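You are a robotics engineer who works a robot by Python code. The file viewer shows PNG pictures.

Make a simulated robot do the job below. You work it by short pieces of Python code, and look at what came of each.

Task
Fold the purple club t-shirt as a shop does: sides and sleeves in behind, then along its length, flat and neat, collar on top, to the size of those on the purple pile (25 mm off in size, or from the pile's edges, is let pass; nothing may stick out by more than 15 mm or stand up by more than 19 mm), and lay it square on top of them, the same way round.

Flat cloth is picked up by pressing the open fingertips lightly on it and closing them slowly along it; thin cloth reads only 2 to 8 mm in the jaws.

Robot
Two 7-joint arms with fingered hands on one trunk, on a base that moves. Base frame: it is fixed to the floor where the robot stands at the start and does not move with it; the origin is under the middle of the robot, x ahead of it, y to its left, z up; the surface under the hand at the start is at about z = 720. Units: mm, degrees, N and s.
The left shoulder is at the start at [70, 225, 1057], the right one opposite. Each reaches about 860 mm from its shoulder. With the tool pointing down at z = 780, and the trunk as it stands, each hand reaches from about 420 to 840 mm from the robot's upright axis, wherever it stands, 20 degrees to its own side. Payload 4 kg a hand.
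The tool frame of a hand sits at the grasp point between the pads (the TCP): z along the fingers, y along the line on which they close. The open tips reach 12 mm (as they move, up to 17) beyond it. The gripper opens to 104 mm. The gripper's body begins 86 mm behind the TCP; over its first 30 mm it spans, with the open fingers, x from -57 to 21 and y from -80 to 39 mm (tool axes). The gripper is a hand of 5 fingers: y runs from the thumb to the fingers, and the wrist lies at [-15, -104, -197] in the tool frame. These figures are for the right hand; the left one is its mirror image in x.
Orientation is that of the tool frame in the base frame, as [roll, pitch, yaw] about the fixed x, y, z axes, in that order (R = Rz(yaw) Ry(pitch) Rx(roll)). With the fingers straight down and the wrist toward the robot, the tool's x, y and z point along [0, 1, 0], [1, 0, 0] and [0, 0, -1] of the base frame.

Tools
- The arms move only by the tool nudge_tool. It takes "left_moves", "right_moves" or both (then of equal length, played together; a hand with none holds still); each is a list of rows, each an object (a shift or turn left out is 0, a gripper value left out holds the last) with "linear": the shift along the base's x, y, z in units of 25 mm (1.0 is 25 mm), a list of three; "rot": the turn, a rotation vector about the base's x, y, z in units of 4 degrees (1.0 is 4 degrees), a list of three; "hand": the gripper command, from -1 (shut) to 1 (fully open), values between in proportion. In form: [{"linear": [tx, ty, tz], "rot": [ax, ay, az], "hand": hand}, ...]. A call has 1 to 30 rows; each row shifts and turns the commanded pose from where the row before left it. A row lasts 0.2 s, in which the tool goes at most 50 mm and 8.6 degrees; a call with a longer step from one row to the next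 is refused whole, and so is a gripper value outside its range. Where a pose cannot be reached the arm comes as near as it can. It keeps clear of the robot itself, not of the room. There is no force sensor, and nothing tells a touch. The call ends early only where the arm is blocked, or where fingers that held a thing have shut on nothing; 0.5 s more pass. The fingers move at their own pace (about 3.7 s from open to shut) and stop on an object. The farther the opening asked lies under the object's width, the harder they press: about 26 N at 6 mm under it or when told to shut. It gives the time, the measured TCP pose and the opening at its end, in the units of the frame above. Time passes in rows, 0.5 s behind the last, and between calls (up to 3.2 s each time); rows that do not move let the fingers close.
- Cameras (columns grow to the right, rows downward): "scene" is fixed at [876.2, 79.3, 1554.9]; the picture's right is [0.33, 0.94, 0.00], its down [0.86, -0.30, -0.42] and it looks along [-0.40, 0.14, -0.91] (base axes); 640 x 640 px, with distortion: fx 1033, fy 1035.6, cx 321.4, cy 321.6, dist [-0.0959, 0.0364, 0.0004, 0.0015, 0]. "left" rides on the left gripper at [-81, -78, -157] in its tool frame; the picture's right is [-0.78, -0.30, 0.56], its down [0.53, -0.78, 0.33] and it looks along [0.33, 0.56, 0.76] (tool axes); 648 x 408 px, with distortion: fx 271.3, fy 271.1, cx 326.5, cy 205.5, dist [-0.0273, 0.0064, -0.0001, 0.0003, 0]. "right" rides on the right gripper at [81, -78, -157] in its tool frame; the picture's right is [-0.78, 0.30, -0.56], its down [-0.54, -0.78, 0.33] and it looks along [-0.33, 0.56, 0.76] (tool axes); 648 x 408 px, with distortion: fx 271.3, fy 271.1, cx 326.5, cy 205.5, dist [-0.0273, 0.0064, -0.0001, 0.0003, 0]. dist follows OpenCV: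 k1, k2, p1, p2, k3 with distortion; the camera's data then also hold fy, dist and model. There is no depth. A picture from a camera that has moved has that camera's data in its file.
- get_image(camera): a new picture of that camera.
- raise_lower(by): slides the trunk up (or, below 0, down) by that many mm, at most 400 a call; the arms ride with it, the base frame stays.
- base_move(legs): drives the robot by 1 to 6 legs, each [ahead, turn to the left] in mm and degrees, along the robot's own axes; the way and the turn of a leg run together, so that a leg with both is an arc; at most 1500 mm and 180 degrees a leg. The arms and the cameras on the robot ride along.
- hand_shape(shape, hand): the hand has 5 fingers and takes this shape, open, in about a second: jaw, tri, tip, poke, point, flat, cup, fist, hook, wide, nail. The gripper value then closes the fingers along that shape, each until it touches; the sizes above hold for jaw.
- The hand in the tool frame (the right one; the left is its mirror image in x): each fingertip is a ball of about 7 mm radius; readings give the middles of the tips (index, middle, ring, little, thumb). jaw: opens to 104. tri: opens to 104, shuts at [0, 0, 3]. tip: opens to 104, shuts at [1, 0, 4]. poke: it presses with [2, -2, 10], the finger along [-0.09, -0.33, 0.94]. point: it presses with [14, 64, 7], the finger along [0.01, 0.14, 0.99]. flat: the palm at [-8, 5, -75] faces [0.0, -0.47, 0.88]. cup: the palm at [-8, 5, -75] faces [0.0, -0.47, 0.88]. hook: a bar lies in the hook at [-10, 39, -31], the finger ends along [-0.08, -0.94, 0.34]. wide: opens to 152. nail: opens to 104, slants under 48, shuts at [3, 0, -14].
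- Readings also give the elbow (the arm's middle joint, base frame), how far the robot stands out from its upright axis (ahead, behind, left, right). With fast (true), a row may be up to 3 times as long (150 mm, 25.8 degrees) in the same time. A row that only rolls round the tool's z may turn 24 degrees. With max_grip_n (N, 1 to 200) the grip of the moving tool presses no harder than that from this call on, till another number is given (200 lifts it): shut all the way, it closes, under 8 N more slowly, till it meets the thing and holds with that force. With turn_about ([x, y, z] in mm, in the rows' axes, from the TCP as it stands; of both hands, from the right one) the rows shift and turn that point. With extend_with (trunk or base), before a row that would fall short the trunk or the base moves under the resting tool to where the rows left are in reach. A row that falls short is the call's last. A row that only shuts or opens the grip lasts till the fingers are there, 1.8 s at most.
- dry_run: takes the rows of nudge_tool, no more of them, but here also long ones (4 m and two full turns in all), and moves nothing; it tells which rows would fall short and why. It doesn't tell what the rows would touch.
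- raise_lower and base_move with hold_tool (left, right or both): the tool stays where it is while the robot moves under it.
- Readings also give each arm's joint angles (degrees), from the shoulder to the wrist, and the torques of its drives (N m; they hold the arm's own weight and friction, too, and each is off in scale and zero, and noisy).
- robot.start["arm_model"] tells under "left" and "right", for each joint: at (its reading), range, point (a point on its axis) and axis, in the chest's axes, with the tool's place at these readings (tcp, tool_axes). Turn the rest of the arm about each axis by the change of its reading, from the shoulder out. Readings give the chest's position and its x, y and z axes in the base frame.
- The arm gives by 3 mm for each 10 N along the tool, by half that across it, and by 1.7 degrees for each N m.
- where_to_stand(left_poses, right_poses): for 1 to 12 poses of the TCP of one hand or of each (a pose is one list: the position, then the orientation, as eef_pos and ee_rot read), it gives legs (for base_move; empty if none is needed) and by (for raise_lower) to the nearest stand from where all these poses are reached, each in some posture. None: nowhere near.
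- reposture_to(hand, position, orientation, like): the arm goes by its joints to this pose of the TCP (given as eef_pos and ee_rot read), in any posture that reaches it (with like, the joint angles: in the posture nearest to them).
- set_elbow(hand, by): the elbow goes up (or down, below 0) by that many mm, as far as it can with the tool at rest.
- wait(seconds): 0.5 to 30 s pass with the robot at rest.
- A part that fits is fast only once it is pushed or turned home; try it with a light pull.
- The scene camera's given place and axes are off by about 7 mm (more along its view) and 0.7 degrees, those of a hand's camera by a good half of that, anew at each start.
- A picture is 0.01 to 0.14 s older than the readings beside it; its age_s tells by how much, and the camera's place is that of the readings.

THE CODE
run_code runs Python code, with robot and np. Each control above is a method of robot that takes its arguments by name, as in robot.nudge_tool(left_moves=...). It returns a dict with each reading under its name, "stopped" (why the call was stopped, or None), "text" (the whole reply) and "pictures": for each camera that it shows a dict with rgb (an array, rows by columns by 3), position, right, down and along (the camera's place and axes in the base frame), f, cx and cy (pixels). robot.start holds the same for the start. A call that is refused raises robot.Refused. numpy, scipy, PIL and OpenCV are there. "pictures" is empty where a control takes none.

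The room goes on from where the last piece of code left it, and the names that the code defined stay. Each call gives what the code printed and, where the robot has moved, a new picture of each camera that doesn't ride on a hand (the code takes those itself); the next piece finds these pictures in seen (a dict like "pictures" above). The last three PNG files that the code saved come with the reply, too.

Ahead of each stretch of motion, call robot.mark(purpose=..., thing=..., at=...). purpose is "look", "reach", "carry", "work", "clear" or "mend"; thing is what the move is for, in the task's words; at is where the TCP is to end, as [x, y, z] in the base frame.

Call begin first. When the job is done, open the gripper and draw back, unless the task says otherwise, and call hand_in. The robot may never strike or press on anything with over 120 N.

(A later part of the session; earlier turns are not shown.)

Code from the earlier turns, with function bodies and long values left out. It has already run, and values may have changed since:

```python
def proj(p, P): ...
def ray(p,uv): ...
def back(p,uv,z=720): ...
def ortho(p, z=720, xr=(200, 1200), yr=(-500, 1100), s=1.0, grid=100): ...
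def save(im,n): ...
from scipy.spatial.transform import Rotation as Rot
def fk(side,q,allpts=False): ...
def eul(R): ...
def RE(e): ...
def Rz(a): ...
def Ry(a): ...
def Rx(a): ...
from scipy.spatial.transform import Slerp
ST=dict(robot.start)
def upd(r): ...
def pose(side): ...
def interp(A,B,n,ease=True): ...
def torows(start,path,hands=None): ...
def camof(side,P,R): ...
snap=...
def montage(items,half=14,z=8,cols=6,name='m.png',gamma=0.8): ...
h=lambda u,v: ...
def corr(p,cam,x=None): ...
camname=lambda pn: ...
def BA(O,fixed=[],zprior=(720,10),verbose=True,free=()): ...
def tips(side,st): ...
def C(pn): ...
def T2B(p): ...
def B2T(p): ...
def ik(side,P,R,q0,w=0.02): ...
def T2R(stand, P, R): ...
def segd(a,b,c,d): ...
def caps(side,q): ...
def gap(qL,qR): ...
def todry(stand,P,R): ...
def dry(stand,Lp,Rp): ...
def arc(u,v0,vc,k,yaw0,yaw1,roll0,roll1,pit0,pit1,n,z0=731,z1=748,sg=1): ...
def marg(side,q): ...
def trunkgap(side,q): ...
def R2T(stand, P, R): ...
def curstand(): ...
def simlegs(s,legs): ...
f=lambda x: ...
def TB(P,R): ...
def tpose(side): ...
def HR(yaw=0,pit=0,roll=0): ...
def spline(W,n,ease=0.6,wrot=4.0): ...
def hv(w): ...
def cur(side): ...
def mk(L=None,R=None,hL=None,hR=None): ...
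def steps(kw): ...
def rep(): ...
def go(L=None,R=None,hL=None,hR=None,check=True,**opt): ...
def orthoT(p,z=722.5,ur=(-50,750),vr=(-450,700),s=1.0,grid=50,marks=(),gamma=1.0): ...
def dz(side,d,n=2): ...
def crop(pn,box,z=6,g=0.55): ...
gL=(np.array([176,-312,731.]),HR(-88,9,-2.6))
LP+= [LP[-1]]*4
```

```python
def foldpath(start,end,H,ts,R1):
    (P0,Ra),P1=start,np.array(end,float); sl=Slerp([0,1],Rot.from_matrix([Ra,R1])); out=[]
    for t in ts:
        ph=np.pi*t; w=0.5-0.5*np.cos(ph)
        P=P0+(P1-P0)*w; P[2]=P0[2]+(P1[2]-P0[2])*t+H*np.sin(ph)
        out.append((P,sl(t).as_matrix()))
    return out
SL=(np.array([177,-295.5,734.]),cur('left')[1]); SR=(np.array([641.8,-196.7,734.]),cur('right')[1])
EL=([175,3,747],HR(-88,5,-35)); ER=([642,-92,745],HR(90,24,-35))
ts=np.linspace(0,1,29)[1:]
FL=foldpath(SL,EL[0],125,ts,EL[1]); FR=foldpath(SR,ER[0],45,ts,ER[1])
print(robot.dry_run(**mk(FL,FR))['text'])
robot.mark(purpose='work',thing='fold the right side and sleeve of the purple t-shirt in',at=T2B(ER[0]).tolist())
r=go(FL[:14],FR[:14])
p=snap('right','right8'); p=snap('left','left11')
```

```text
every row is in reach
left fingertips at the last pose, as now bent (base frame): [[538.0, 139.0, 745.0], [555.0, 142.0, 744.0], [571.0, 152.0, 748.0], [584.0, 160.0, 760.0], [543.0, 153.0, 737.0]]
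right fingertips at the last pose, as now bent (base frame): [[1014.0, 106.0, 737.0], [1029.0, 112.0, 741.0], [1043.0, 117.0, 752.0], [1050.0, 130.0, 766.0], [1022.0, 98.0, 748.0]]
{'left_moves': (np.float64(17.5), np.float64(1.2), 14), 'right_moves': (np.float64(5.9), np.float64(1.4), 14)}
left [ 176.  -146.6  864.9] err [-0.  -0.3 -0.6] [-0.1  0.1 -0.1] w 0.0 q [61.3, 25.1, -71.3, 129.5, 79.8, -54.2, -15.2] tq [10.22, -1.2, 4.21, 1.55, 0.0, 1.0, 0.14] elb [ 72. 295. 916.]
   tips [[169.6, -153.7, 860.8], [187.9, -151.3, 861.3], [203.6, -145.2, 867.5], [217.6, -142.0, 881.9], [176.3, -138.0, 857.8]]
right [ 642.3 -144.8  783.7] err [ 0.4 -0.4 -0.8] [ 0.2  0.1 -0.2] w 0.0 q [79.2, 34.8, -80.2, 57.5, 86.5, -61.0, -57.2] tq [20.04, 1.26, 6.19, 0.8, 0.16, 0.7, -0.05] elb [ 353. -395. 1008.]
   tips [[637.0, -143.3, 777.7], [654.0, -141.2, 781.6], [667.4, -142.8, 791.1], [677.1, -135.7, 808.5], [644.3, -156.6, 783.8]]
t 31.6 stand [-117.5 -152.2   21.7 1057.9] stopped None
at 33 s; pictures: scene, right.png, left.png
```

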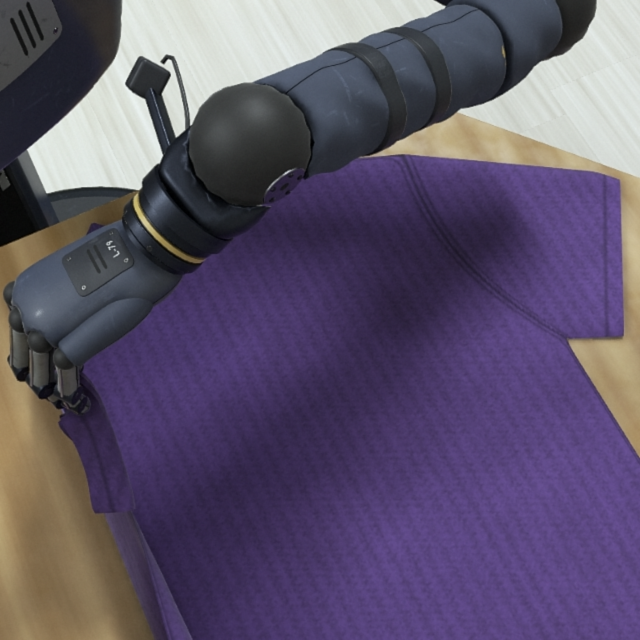

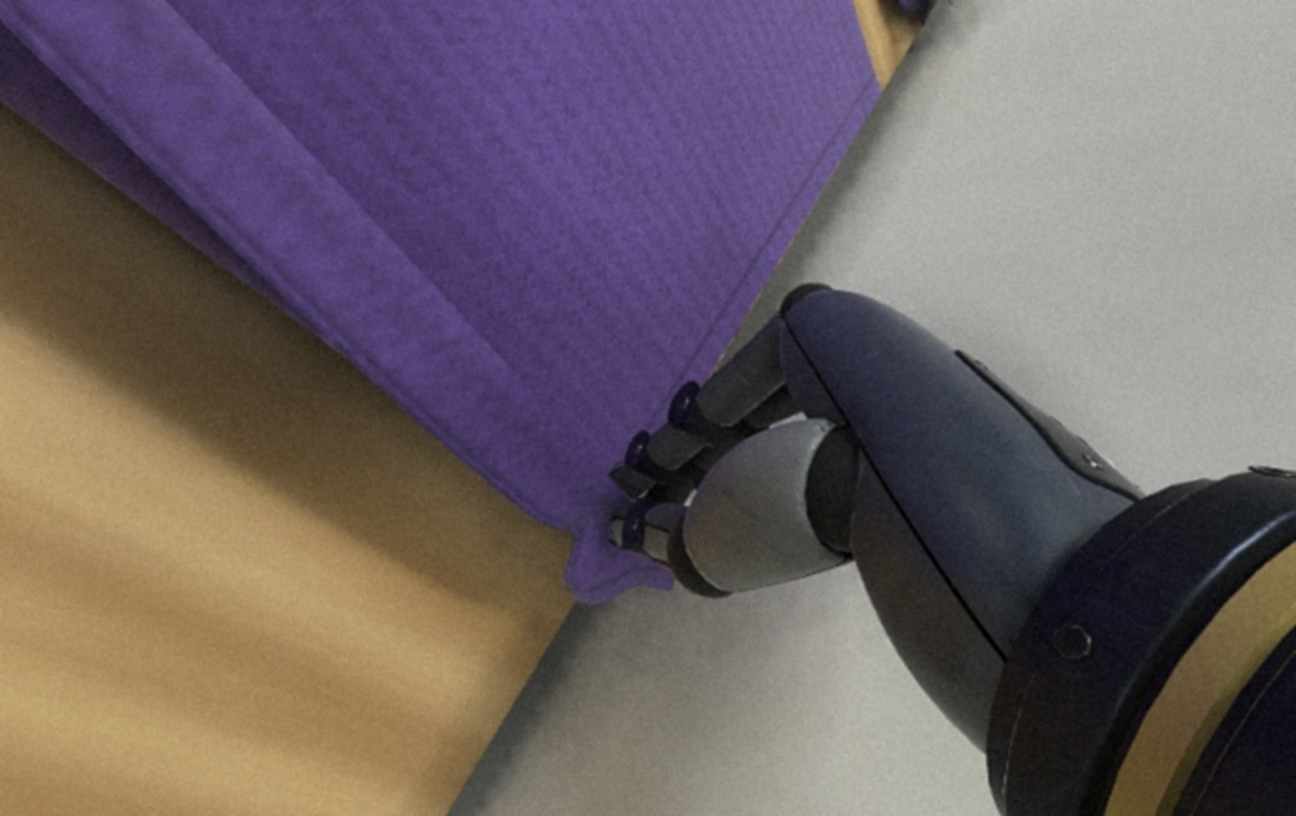

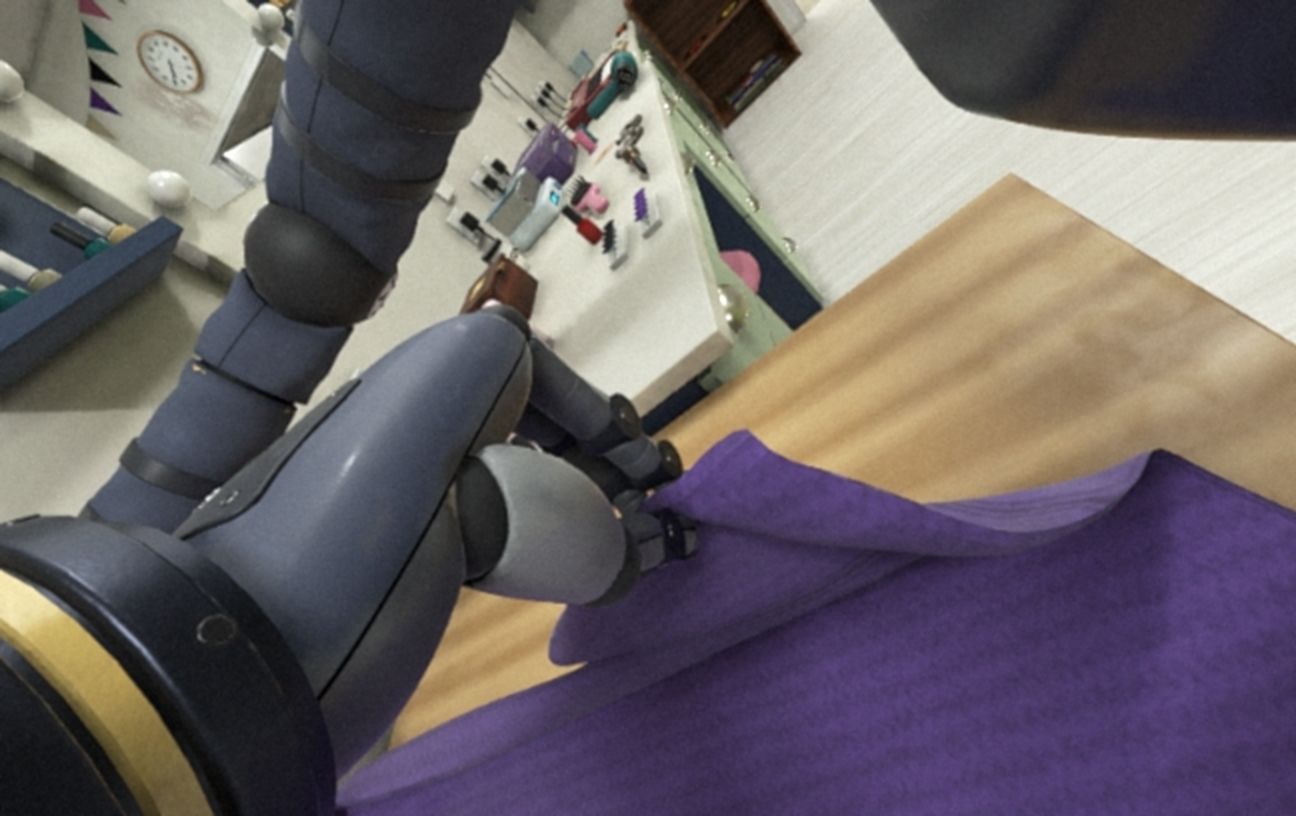

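```python
r=go(FL[14:],FR[14:])
p=snap('right','right9'); p=snap('left','left12'); p=snap('scene','scene3',False)
a=orthoT(C('scene3'),z=725,ur=(-50,450),vr=(-250,150),s=1.6,gamma=0.7)
b=orthoT(C('right9'),z=725,ur=(220,720),vr=(-250,150),s=1.6,gamma=0.7)
save(np.hstack([a,b]),'o1.png')
```

```text
{'left_moves': (np.float64(16.7), np.float64(1.2), 14), 'right_moves': (np.float64(5.9), np.float64(1.4), 14)}
left [175.4   3.7 746.5] err [ 0.4  0.7 -0.5] [ 0.1  0.3 -0.2] w 0.0 q [32.3, 49.1, -57.8, 112.3, 121.6, -54.8, -81.7] tq [7.73, 4.27, 3.51, 4.26, 0.65, 0.17, 0.12] elb [-102.  352.  869.]
   tips [[168.8, -4.2, 744.7], [187.1, -2.0, 743.9], [203.1, 5.3, 747.6], [217.7, 12.0, 760.0], [175.3, 8.5, 738.6]]
right [642.8 -92.1 743.6] err [ 0.8 -0.1 -1.4] [ 0.  -0.1  0.1] w 0.0 q [80.4, 15.0, -89.5, 39.9, 73.6, -65.6, -54.0] tq [22.03, -0.06, 4.46, -0.23, -0.18, 0.39, -0.05] elb [ 351. -281. 1003.]
   tips [[637.9, -92.8, 737.1], [654.0, -90.5, 741.0], [667.3, -86.8, 751.5], [675.5, -73.9, 766.1], [645.0, -102.5, 747.3]]
t 39.3 stand [-117.5 -152.2   21.7 1056.8] stopped None
at 40 s; pictures: scene, right.png, left.png, o1.png
```

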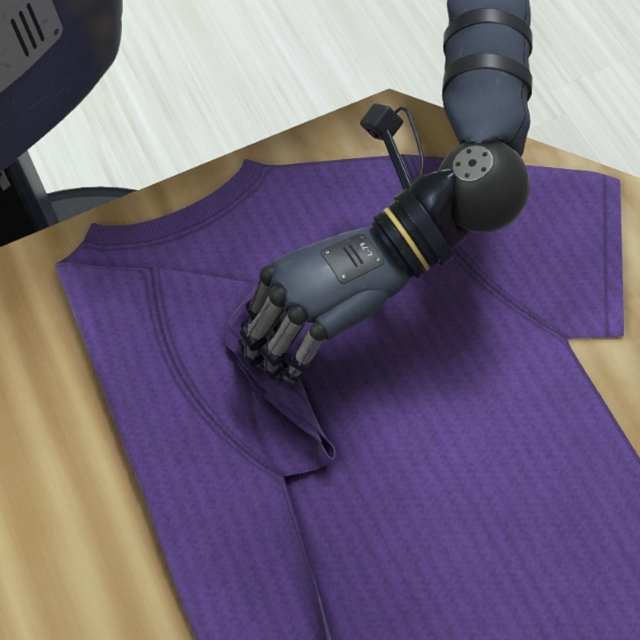

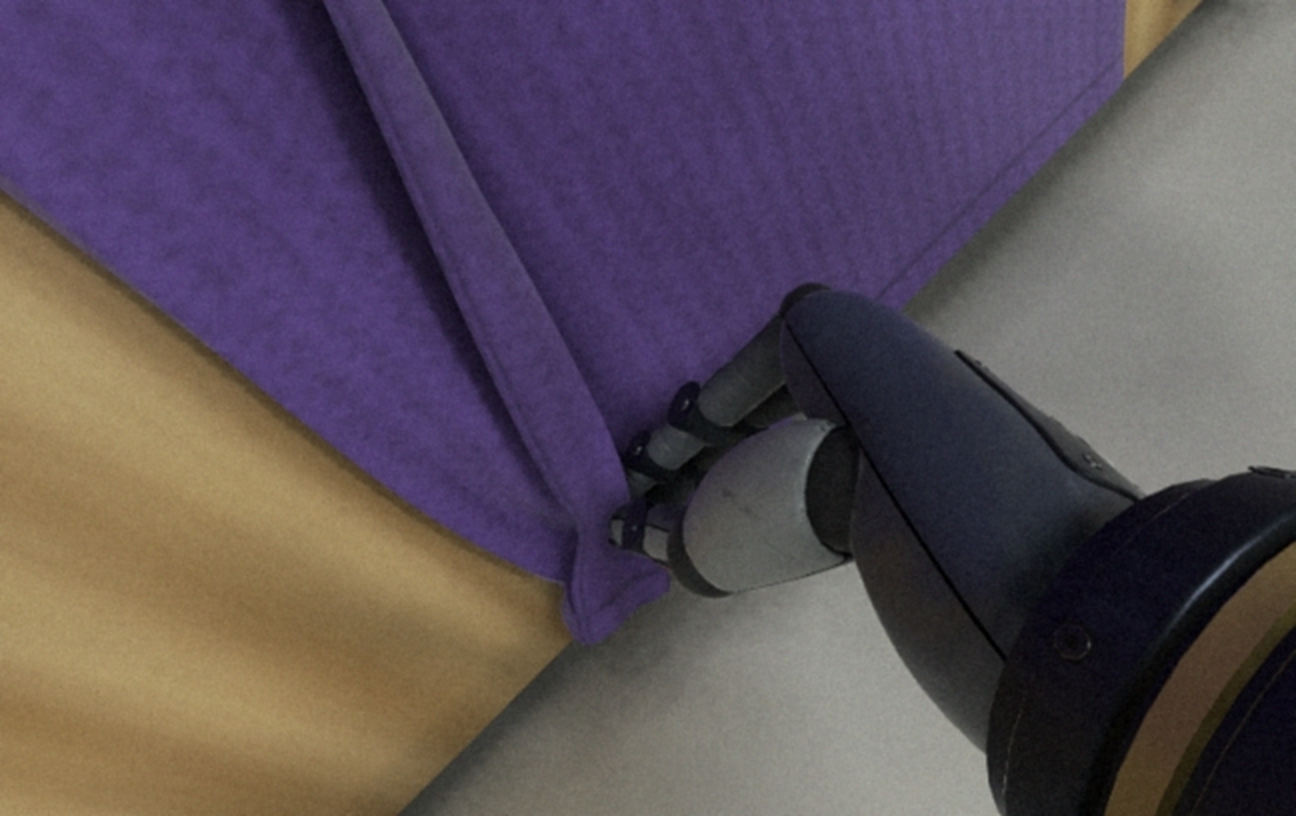

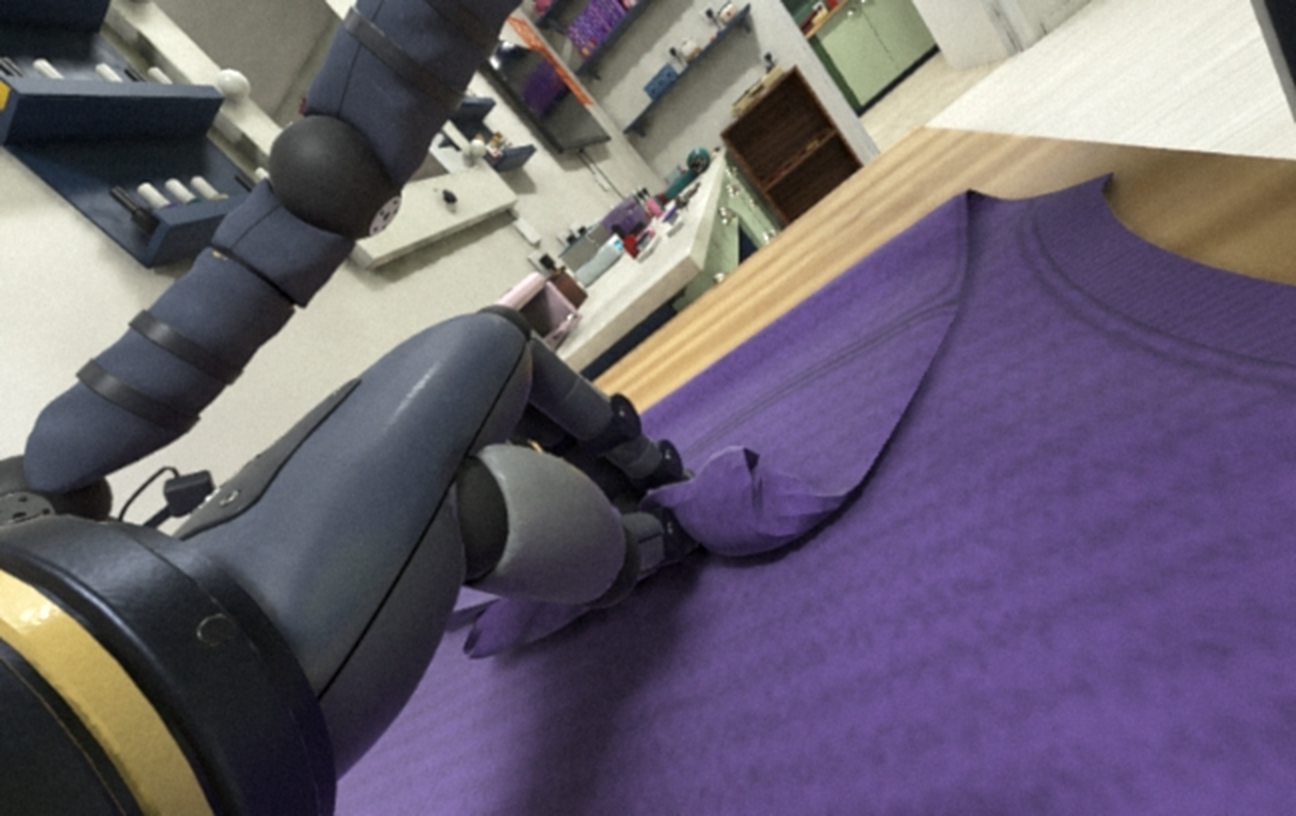

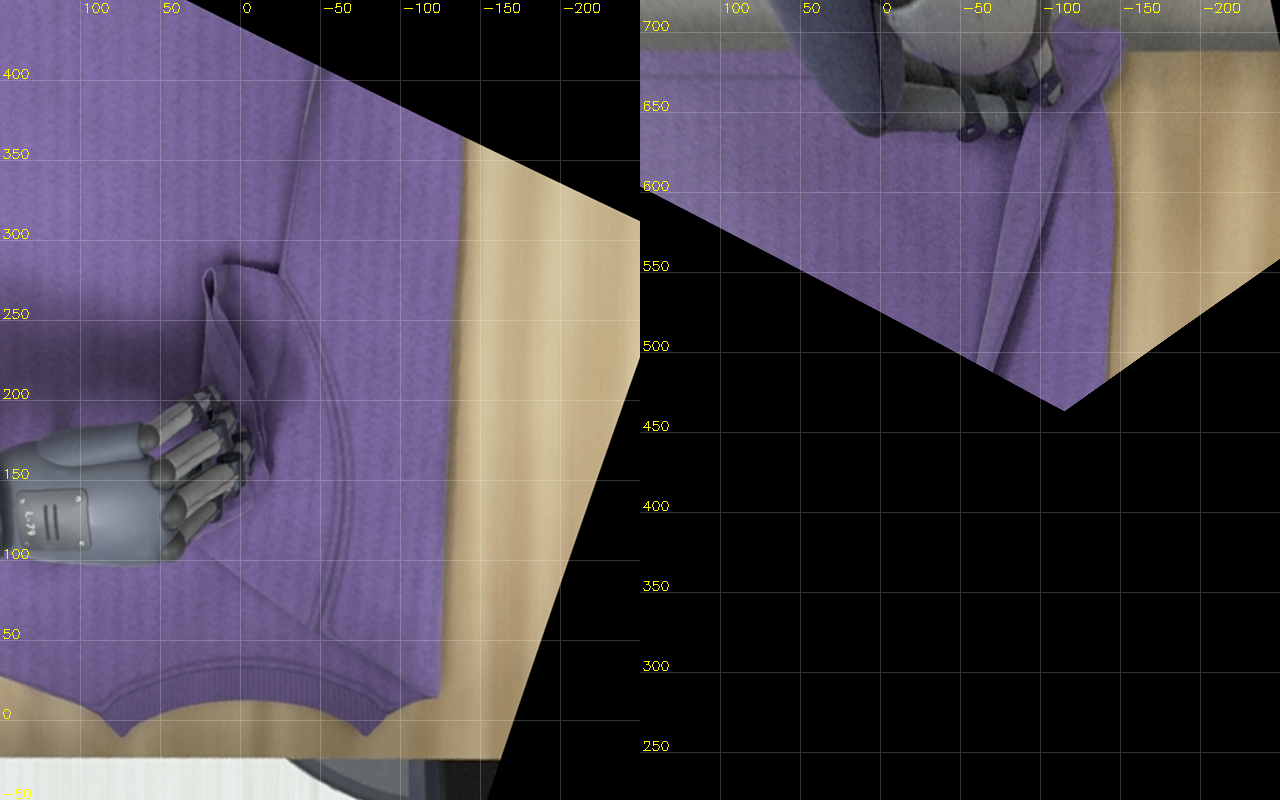

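```python
RP=spline([cur('right'),(np.array([643,-72,746.]),HR(90,26,-42))],5,0.7); LP=spline([cur('left'),(np.array([175,-4,749.]),HR(-88,5,-42))],5,0.7)
robot.mark(purpose='work',thing='fold the right side and sleeve of the purple t-shirt in',at=T2B(RP[-1][0]).tolist())
r=go(LP,RP)
p=snap('right','right10'); p=snap('scene','scene4',False)
a=orthoT(C('scene4'),z=725,ur=(-50,450),vr=(-250,150),s=1.6,gamma=0.7)
b=orthoT(C('right10'),z=725,ur=(220,720),vr=(-250,150),s=1.6,gamma=0.7)
save(np.hstack([a,b]),'o1.png')
```

```text
{'left_moves': (np.float64(2.0), np.float64(1.9), 5), 'right_moves': (np.float64(5.5), np.float64(2.0), 5)}
left [174.9  -3.9 748.5] err [-0.1  0.1 -0.5] [-0.  -0.  -0.3] w 0.0 q [27.8, 47.2, -54.9, 109.3, 128.1, -56.6, -88.7] tq [7.41, 4.13, 3.7, 4.31, 0.75, -0.01, 0.13] elb [-109.  340.  853.]
   tips [[168.4, -11.9, 747.7], [186.7, -9.9, 746.7], [202.7, -2.2, 749.6], [217.2, 6.0, 761.1], [174.9, -0.1, 740.1]]
right [643.  -72.4 744.4] err [ 0.  -0.4 -1.6] [-0.  -0.1  0.1] w 0.0 q [80.7, 5.4, -91.8, 28.0, 71.0, -67.7, -57.6] tq [22.22, 0.07, 3.07, 0.35, -0.44, 0.45, 0.05] elb [ 337. -227. 1003.]
   tips [[638.4, -74.1, 737.9], [654.2, -70.9, 741.9], [667.2, -65.7, 752.2], [674.8, -51.0, 765.4], [645.3, -82.3, 749.4]]
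t 41.4 stand [-117.5 -152.2   21.7 1056.8] stopped None
at 42 s; pictures: scene, right.png, o1.png
```

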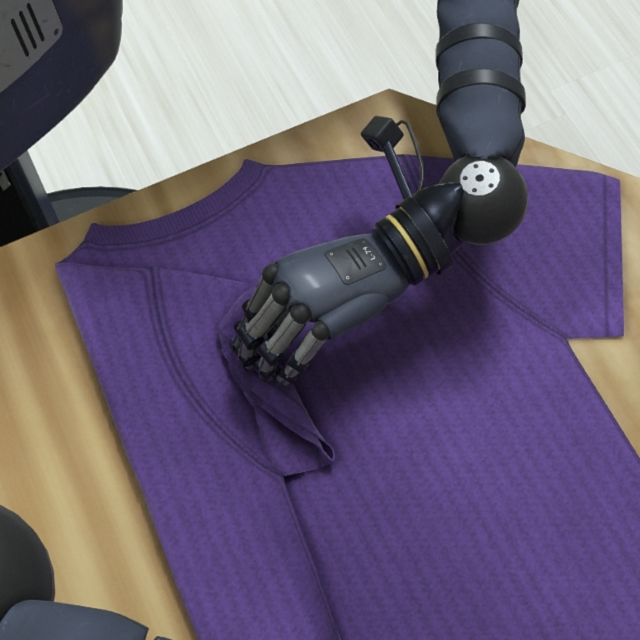

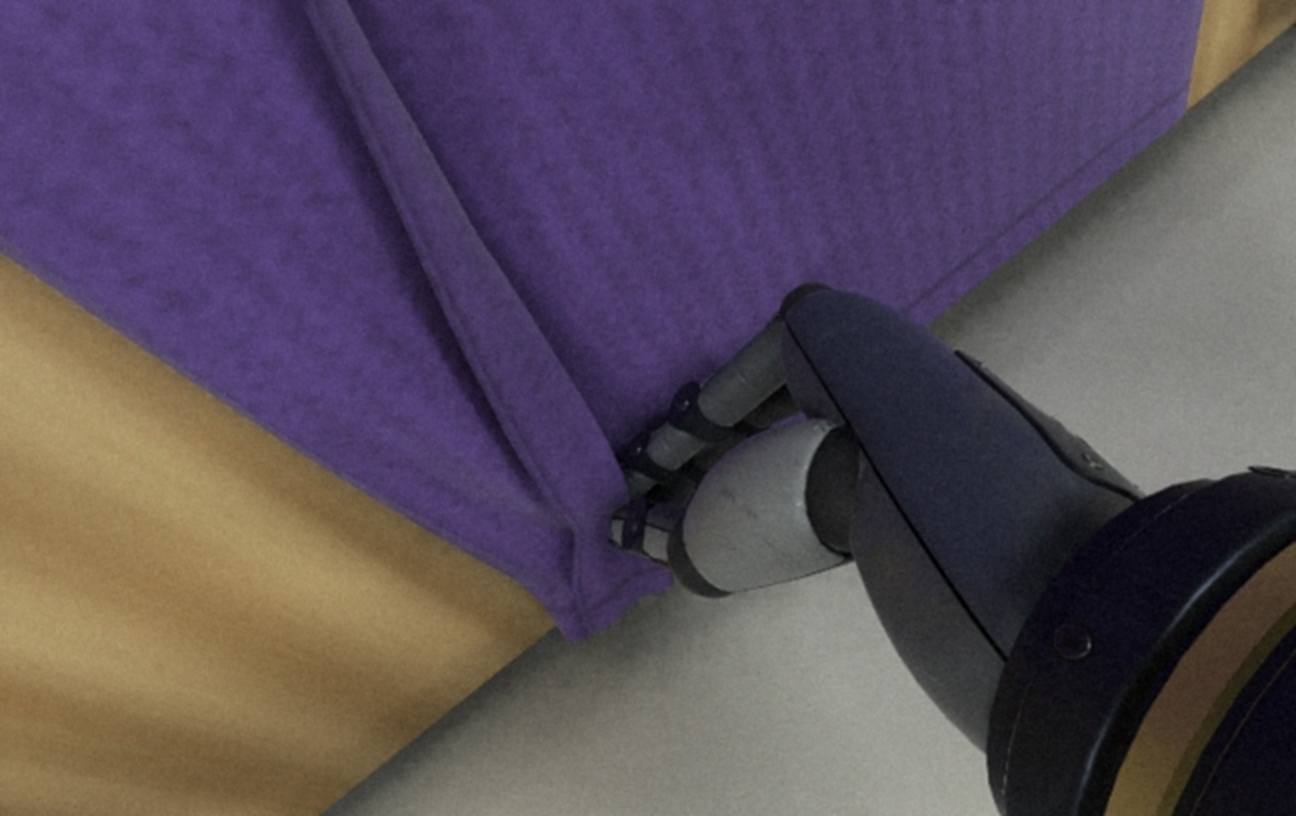

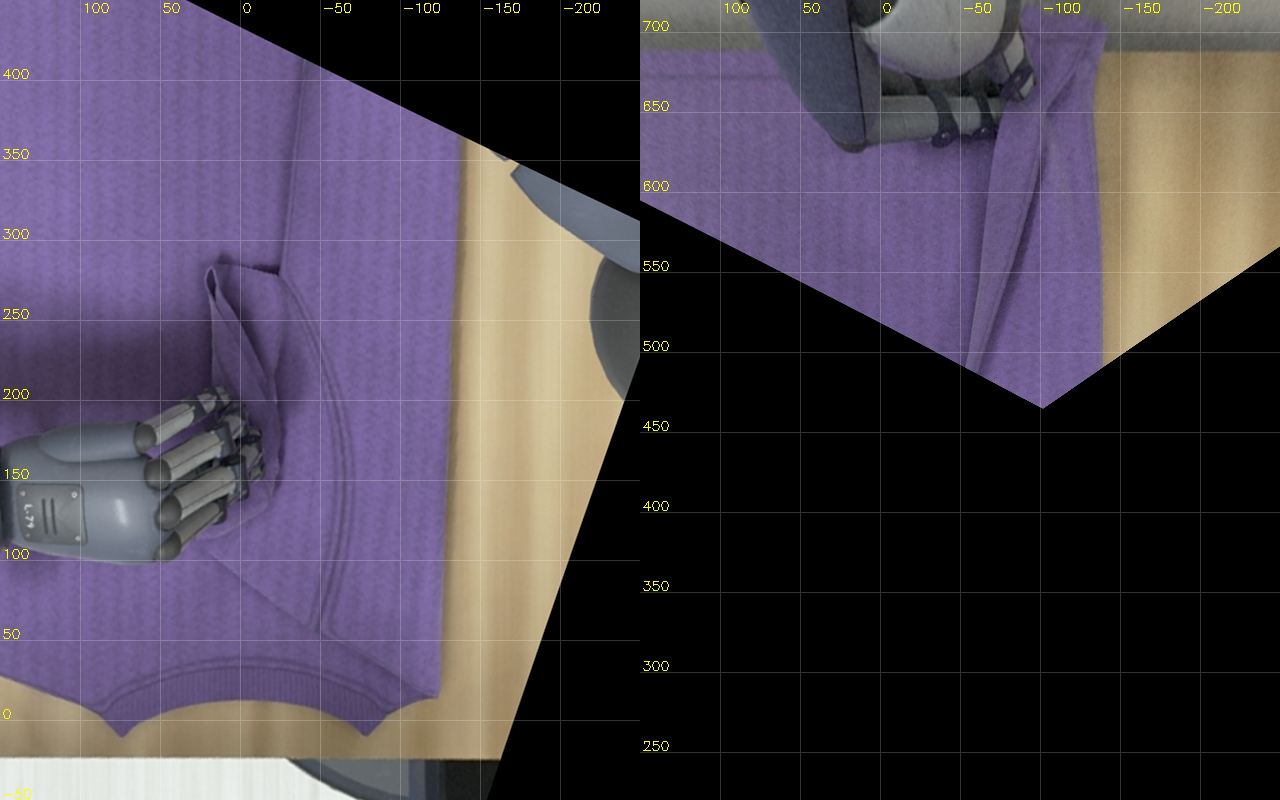

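```python
PL,RL=cur('left');PR,RR=cur('right')
LP=spline([(PL,RL),(PL+[0,8,4],RL)],4,0)+spline([(PL+[0,8,4],RL),(PL+[0,55,8],RL),(PL+[0,110,70],HR(-75,5,-25))],9,0.4)
RP=spline([(PR,RR),(PR+[-1,7,5],RR)],4,0)+spline([(PR+[-1,7,5],RR),(PR+[-22,40,12],HR(88,26,-36)),(PR+[-90,50,110],HR(70,20,-15))],9,0.4)
robot.mark(purpose='clear',thing='the folded right side of the purple t-shirt',at=T2B(RP[-1][0]).tolist())
r=go(LP,RP,hv(40),hv(40))
p=snap('right','right11'); p=snap('left','left13'); p=snap('scene','scene5',False)
a=orthoT(C('scene5'),z=725,ur=(-50,450),vr=(-250,150),s=1.6,gamma=0.7)
b=orthoT(C('right11'),z=725,ur=(220,720),vr=(-250,150),s=1.6,gamma=0.7)
save(np.hstack([a,b]),'o1.png')
```

```text
{'left_moves': (np.float64(17.3), np.float64(4.4), 13), 'right_moves': (np.float64(21.7), np.float64(5.9), 13)}
left [175.  106.6 818.3] err [ 0.   0.6 -0.7] [-0.1  0.1 -0.2] w 40.6 q [39.2, 65.3, -49.9, 118.4, 124.9, -57.8, -65.5] tq [6.76, 6.04, 4.76, 1.67, 0.71, 0.42, 0.02] elb [-145.  393.  946.]
   tips [[176.3, 79.5, 826.6], [192.5, 83.6, 825.7], [208.4, 89.1, 828.2], [221.7, 97.6, 840.3], [168.1, 130.7, 802.6]]
right [552.9 -22.3 854.7] err [-0.1 -0.3 -1.3] [-0.  0. -0.] w 40.7 q [87.7, 30.4, -86.8, 82.7, 64.9, -62.5, -1.4] tq [19.11, -0.93, 7.12, 0.04, -0.54, 0.53, 0.04] elb [ 360. -368. 1045.]
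   tips [[557.9, 3.9, 845.0], [572.7, -0.4, 852.0], [586.5, -2.5, 862.2], [595.9, -3.1, 879.0], [544.1, -49.4, 856.2]]
t 45.2 stand [-117.5 -152.2   21.7 1055.4] stopped None
at 45 s; pictures: scene, right.png, left.png, o1.png
```

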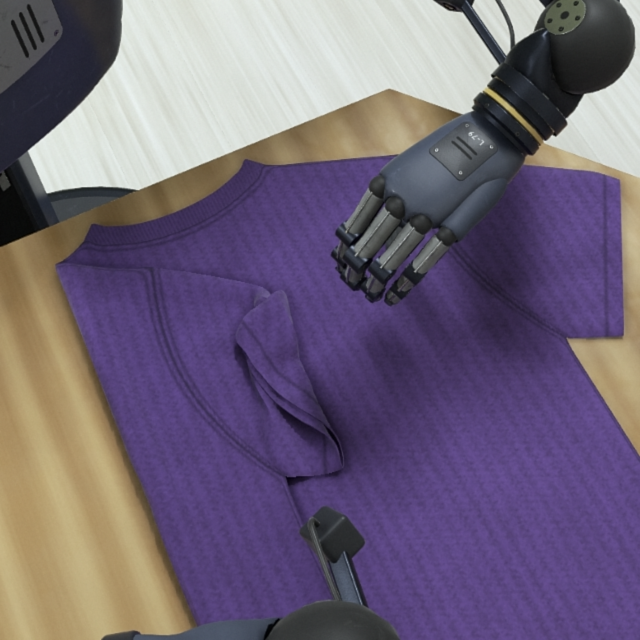

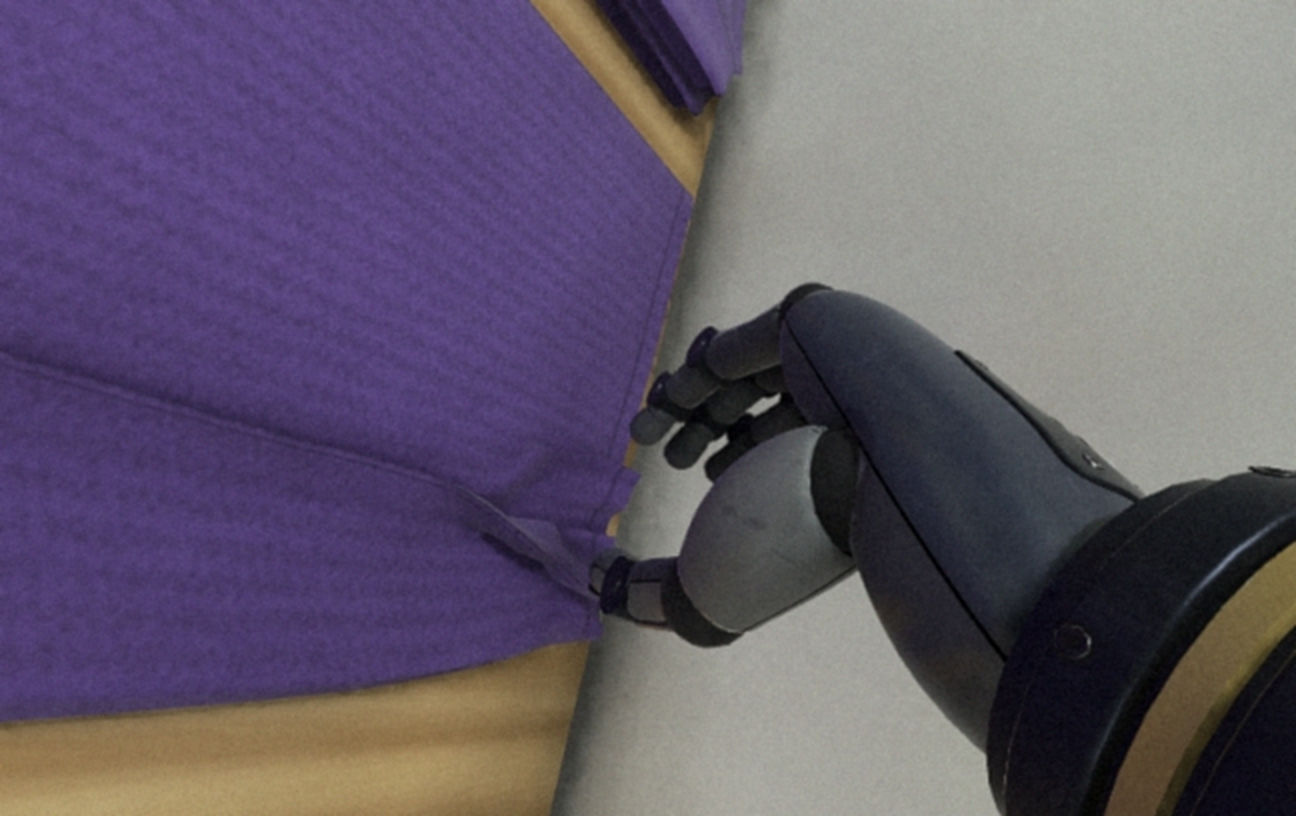

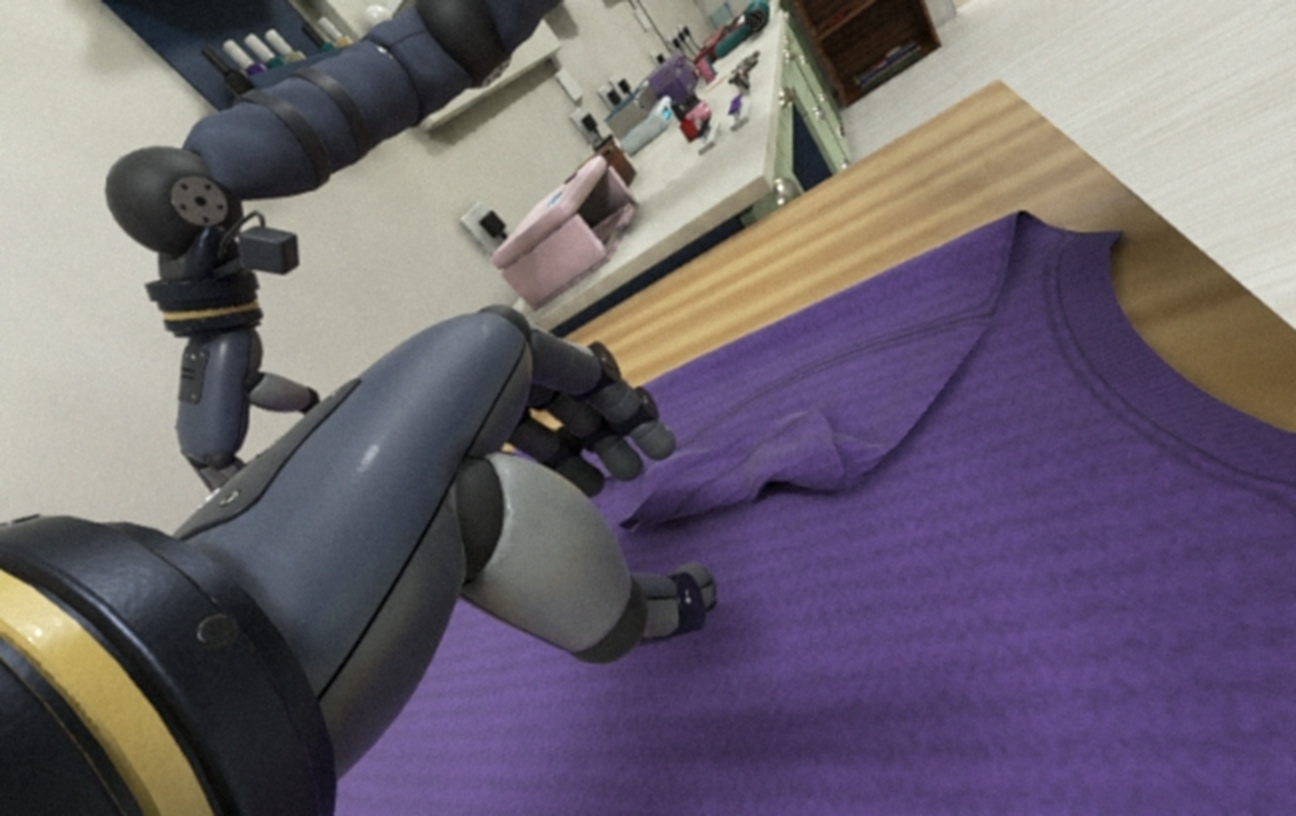

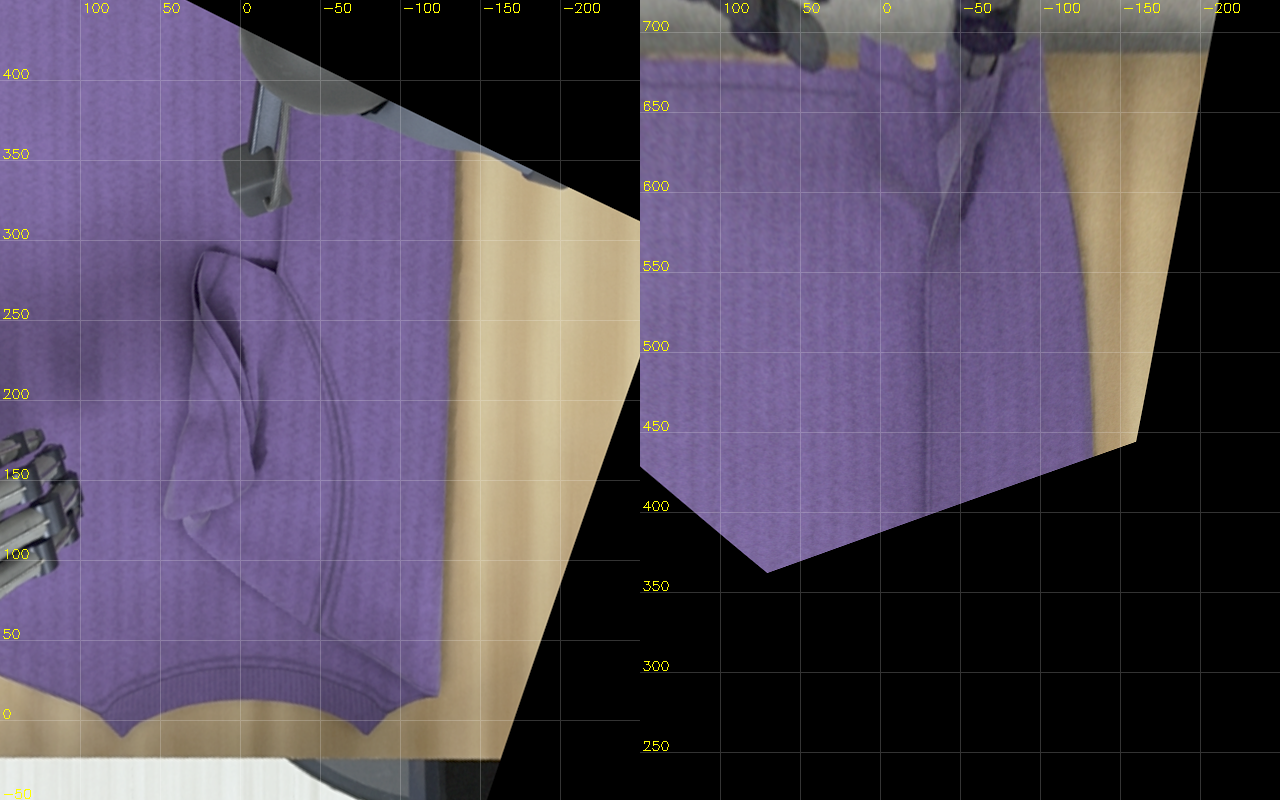

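```python
save(np.hstack([crop('scene5',(200,260,380,500),4,0.6),crop('left13',(290,150,470,390),4,0.6)]),'o1.png')
save(crop('right11',(180,180,380,350),6,0.55),'o2.png')
```

```text
at 45 s; pictures: o1.png, o2.png
```

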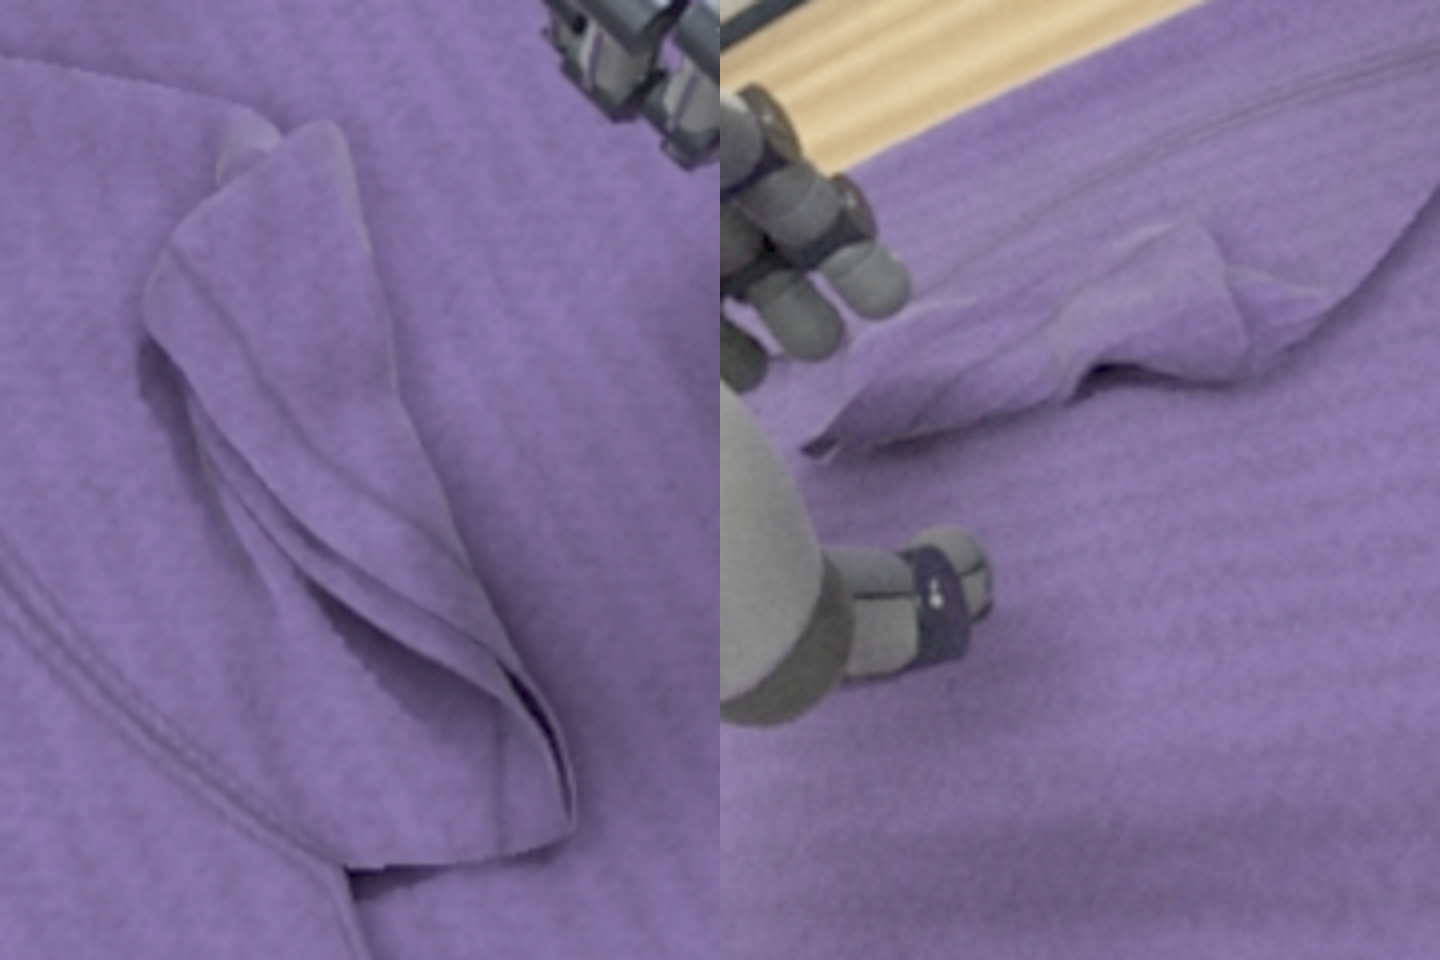

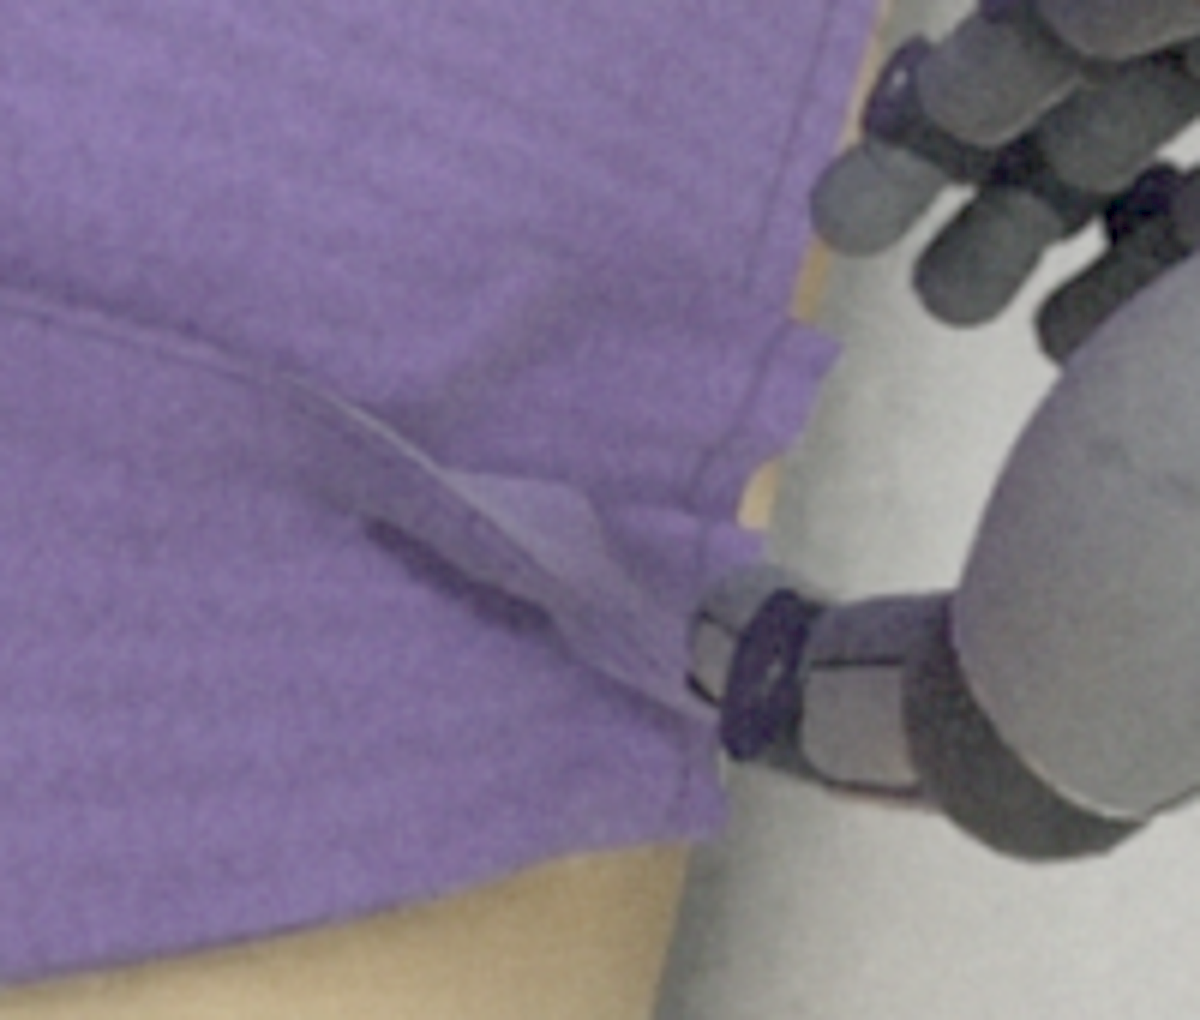

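```python
def tri(obs):
    A=np.zeros((3,3));b=np.zeros(3);rs=[]
    for pn,uv in obs:
        p=C(pn); d=ray(p,[uv])[0]; M=np.eye(3)-np.outer(d,d); A+=M;b+=M@p['position']; rs.append((M,p['position']))
    X=np.linalg.solve(A,b); return B2T(X).round(1),[round(float(np.linalg.norm(M@(X-c))),1) for M,c in rs]
print('tip',tri([('scene5',(236.3,334)),('left13',(407.5,205.5))]))
print('low corner',tri([('scene5',(343.0,466)),('left13',(314,263.7))]))
print('bend top',tri([('scene5',(283,290)),('left13',(421,243))]))
print('seam',tri([('scene5',(156,267)),('left13',h(985,316))]))
print('crease end',tri([('scene5',(56,263)),('left13',h(1021,210))]))
for z in(724,732,740): print(z,B2T(back(C('right11'),[(180+720/6,180+830/6),(180+720/6,180+722/6),(180+765/6,180+535/6),(180+838/6,180+347/6),(180+555/6,180+620/6),(180+370/6,180+420/6),(180+585/6,180+490/6)],z)).round().tolist())
```

```text
tip (array([153.6,  -8. , 739.7]), [0.4, 0.4])
low corner (array([292.2,  22.7, 727.1]), [0.7, 0.7])
bend top (array([138.2,  47.2, 740.9]), [4.0, 4.0])
seam (array([ 61.5, -43.6, 731.4]), [0.5, 0.5])
crease end (array([  22.1, -121.5,  735.6]), [1.5, 1.5])
724 [[698.0, -100.0, 724.0], [689.0, -77.0, 724.0], [689.0, -36.0, 724.0], [699.0, 11.0, 724.0], [634.0, -62.0, 724.0], [578.0, -33.0, 724.0], [633.0, -36.0, 724.0]]
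732 [[688.0, -98.0, 732.0], [680.0, -76.0, 732.0], [680.0, -36.0, 732.0], [690.0, 10.0, 732.0], [626.0, -61.0, 732.0], [573.0, -33.0, 732.0], [625.0, -36.0, 732.0]]
740 [[679.0, -96.0, 740.0], [671.0, -75.0, 740.0], [671.0, -36.0, 740.0], [681.0, 8.0, 740.0], [619.0, -60.0, 740.0], [567.0, -34.0, 740.0], [618.0, -36.0, 740.0]]
at 45 s; pictures: none, as the robot has not moved
```

```python
montage([('o','right0',h(917,212)),('o','left13',h(484,228)),('o','left8',h(130,440))],half=40,z=6,cols=3)
```

```text
at 45 s; pictures: m.png
```

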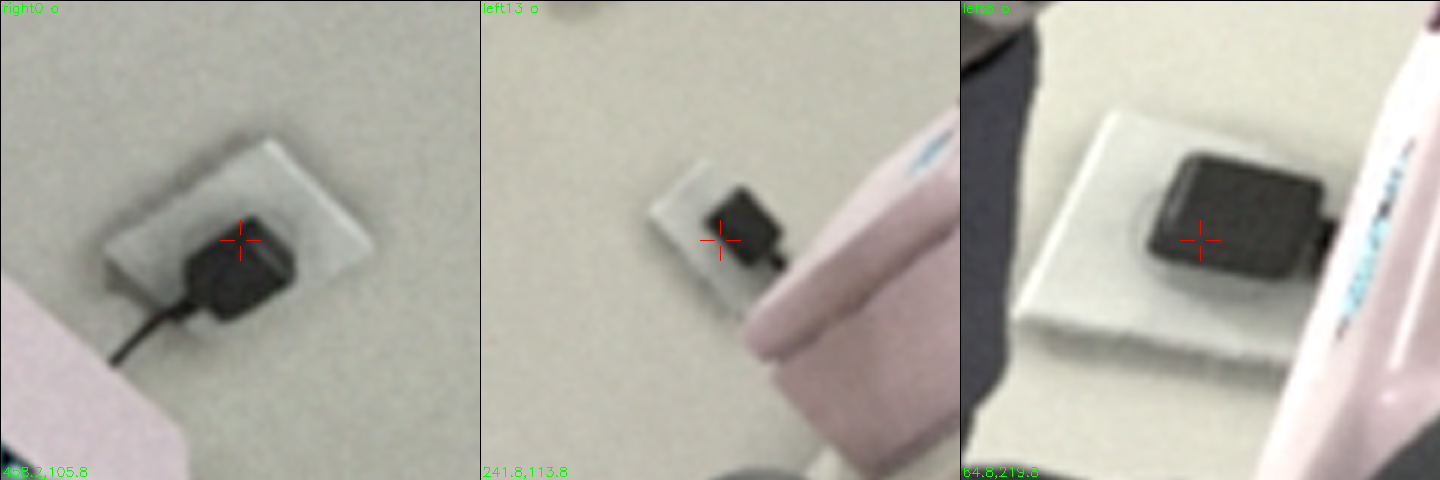

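```python
print(tri([('right0',(463.2,89.5)),('left13',(230.5,109)),('left8',(34.5,232.5))]))
print(tri([('right0',(480,106.5)),('left13',(239.3,100.8)),('left8',(51,198.8))]))
TIPS={'right':lambda w:np.array([[5.8,w/2+7,4.2],[-11.1,w/2+7,3.9],[-27.3,w/2+7,0.3],[-42.8,w/2+9,-13],[0,-w/2-8,3]]),'left':lambda w:np.array([[-5.8,w/2+7,4],[11.1,w/2+7,3.9],[27.3,w/2+7,0.2],[42.8,w/2+9,-13],[0,-w/2-8,3]])}
def attip(side,i,w,X,R): return (np.array(X,float)-R@TIPS[side](w)[i],R)
Rr=HR(104,18,20); Rl=HR(-88,0,20)
print((attip('right',4,40,[660,-86,735],Rr)[0]+TIPS['right'](40)@Rr.T).round())
print((attip('left',0,104,[164,-40,737],Rl)[0]+TIPS['left'](104)@Rl.T).round())
RP=spline([cur('right'),attip('right',4,40,[650,-84,770],Rr),attip('right',4,40,[658,-84,731],Rr)],13,0.8)+[attip('right',4,40,[662,-120,731],Rr),attip('right',4,40,[662,-120,738],Rr),attip('right',4,40,[660,-35,738],Rr)]
LP=spline([cur('left'),attip('left',0,104,[164,-42,775],Rl),attip('left',0,104,[164,-42,738],Rl)],13,0.8)+[attip('left',0,104,[164,v,737],Rl) for v in(0,60,115)]
print(robot.dry_run(**mk(LP,RP))['text'])
```

```text
(array([ 700.6, -606.5,  920.7]), [2.3, 0.9, 2.0])
(array([ 707.2, -689.6,  919.7]), [1.8, 2.1, 1.2])
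[[642. -35. 746.]
 [658. -33. 753.]
 [672. -32. 762.]
 [681. -32. 780.]
 [660. -86. 735.]]
[[164. -40. 737.]
 [181. -39. 737.]
 [197. -40. 741.]
 [213. -46. 753.]
 [166.  72. 779.]]
every row is in reach
left fingertips at the last pose, as now bent (base frame): [[515.0, 287.0, 747.0], [531.0, 289.0, 748.0], [547.0, 290.0, 750.0], [563.0, 287.0, 762.0], [512.0, 339.0, 768.0]]
right fingertips at the last pose, as now bent (base frame): [[1005.0, 215.0, 748.0], [1021.0, 219.0, 754.0], [1035.0, 223.0, 764.0], [1045.0, 223.0, 781.0], [1029.0, 166.0, 738.0]]
at 45 s; pictures: scene
```

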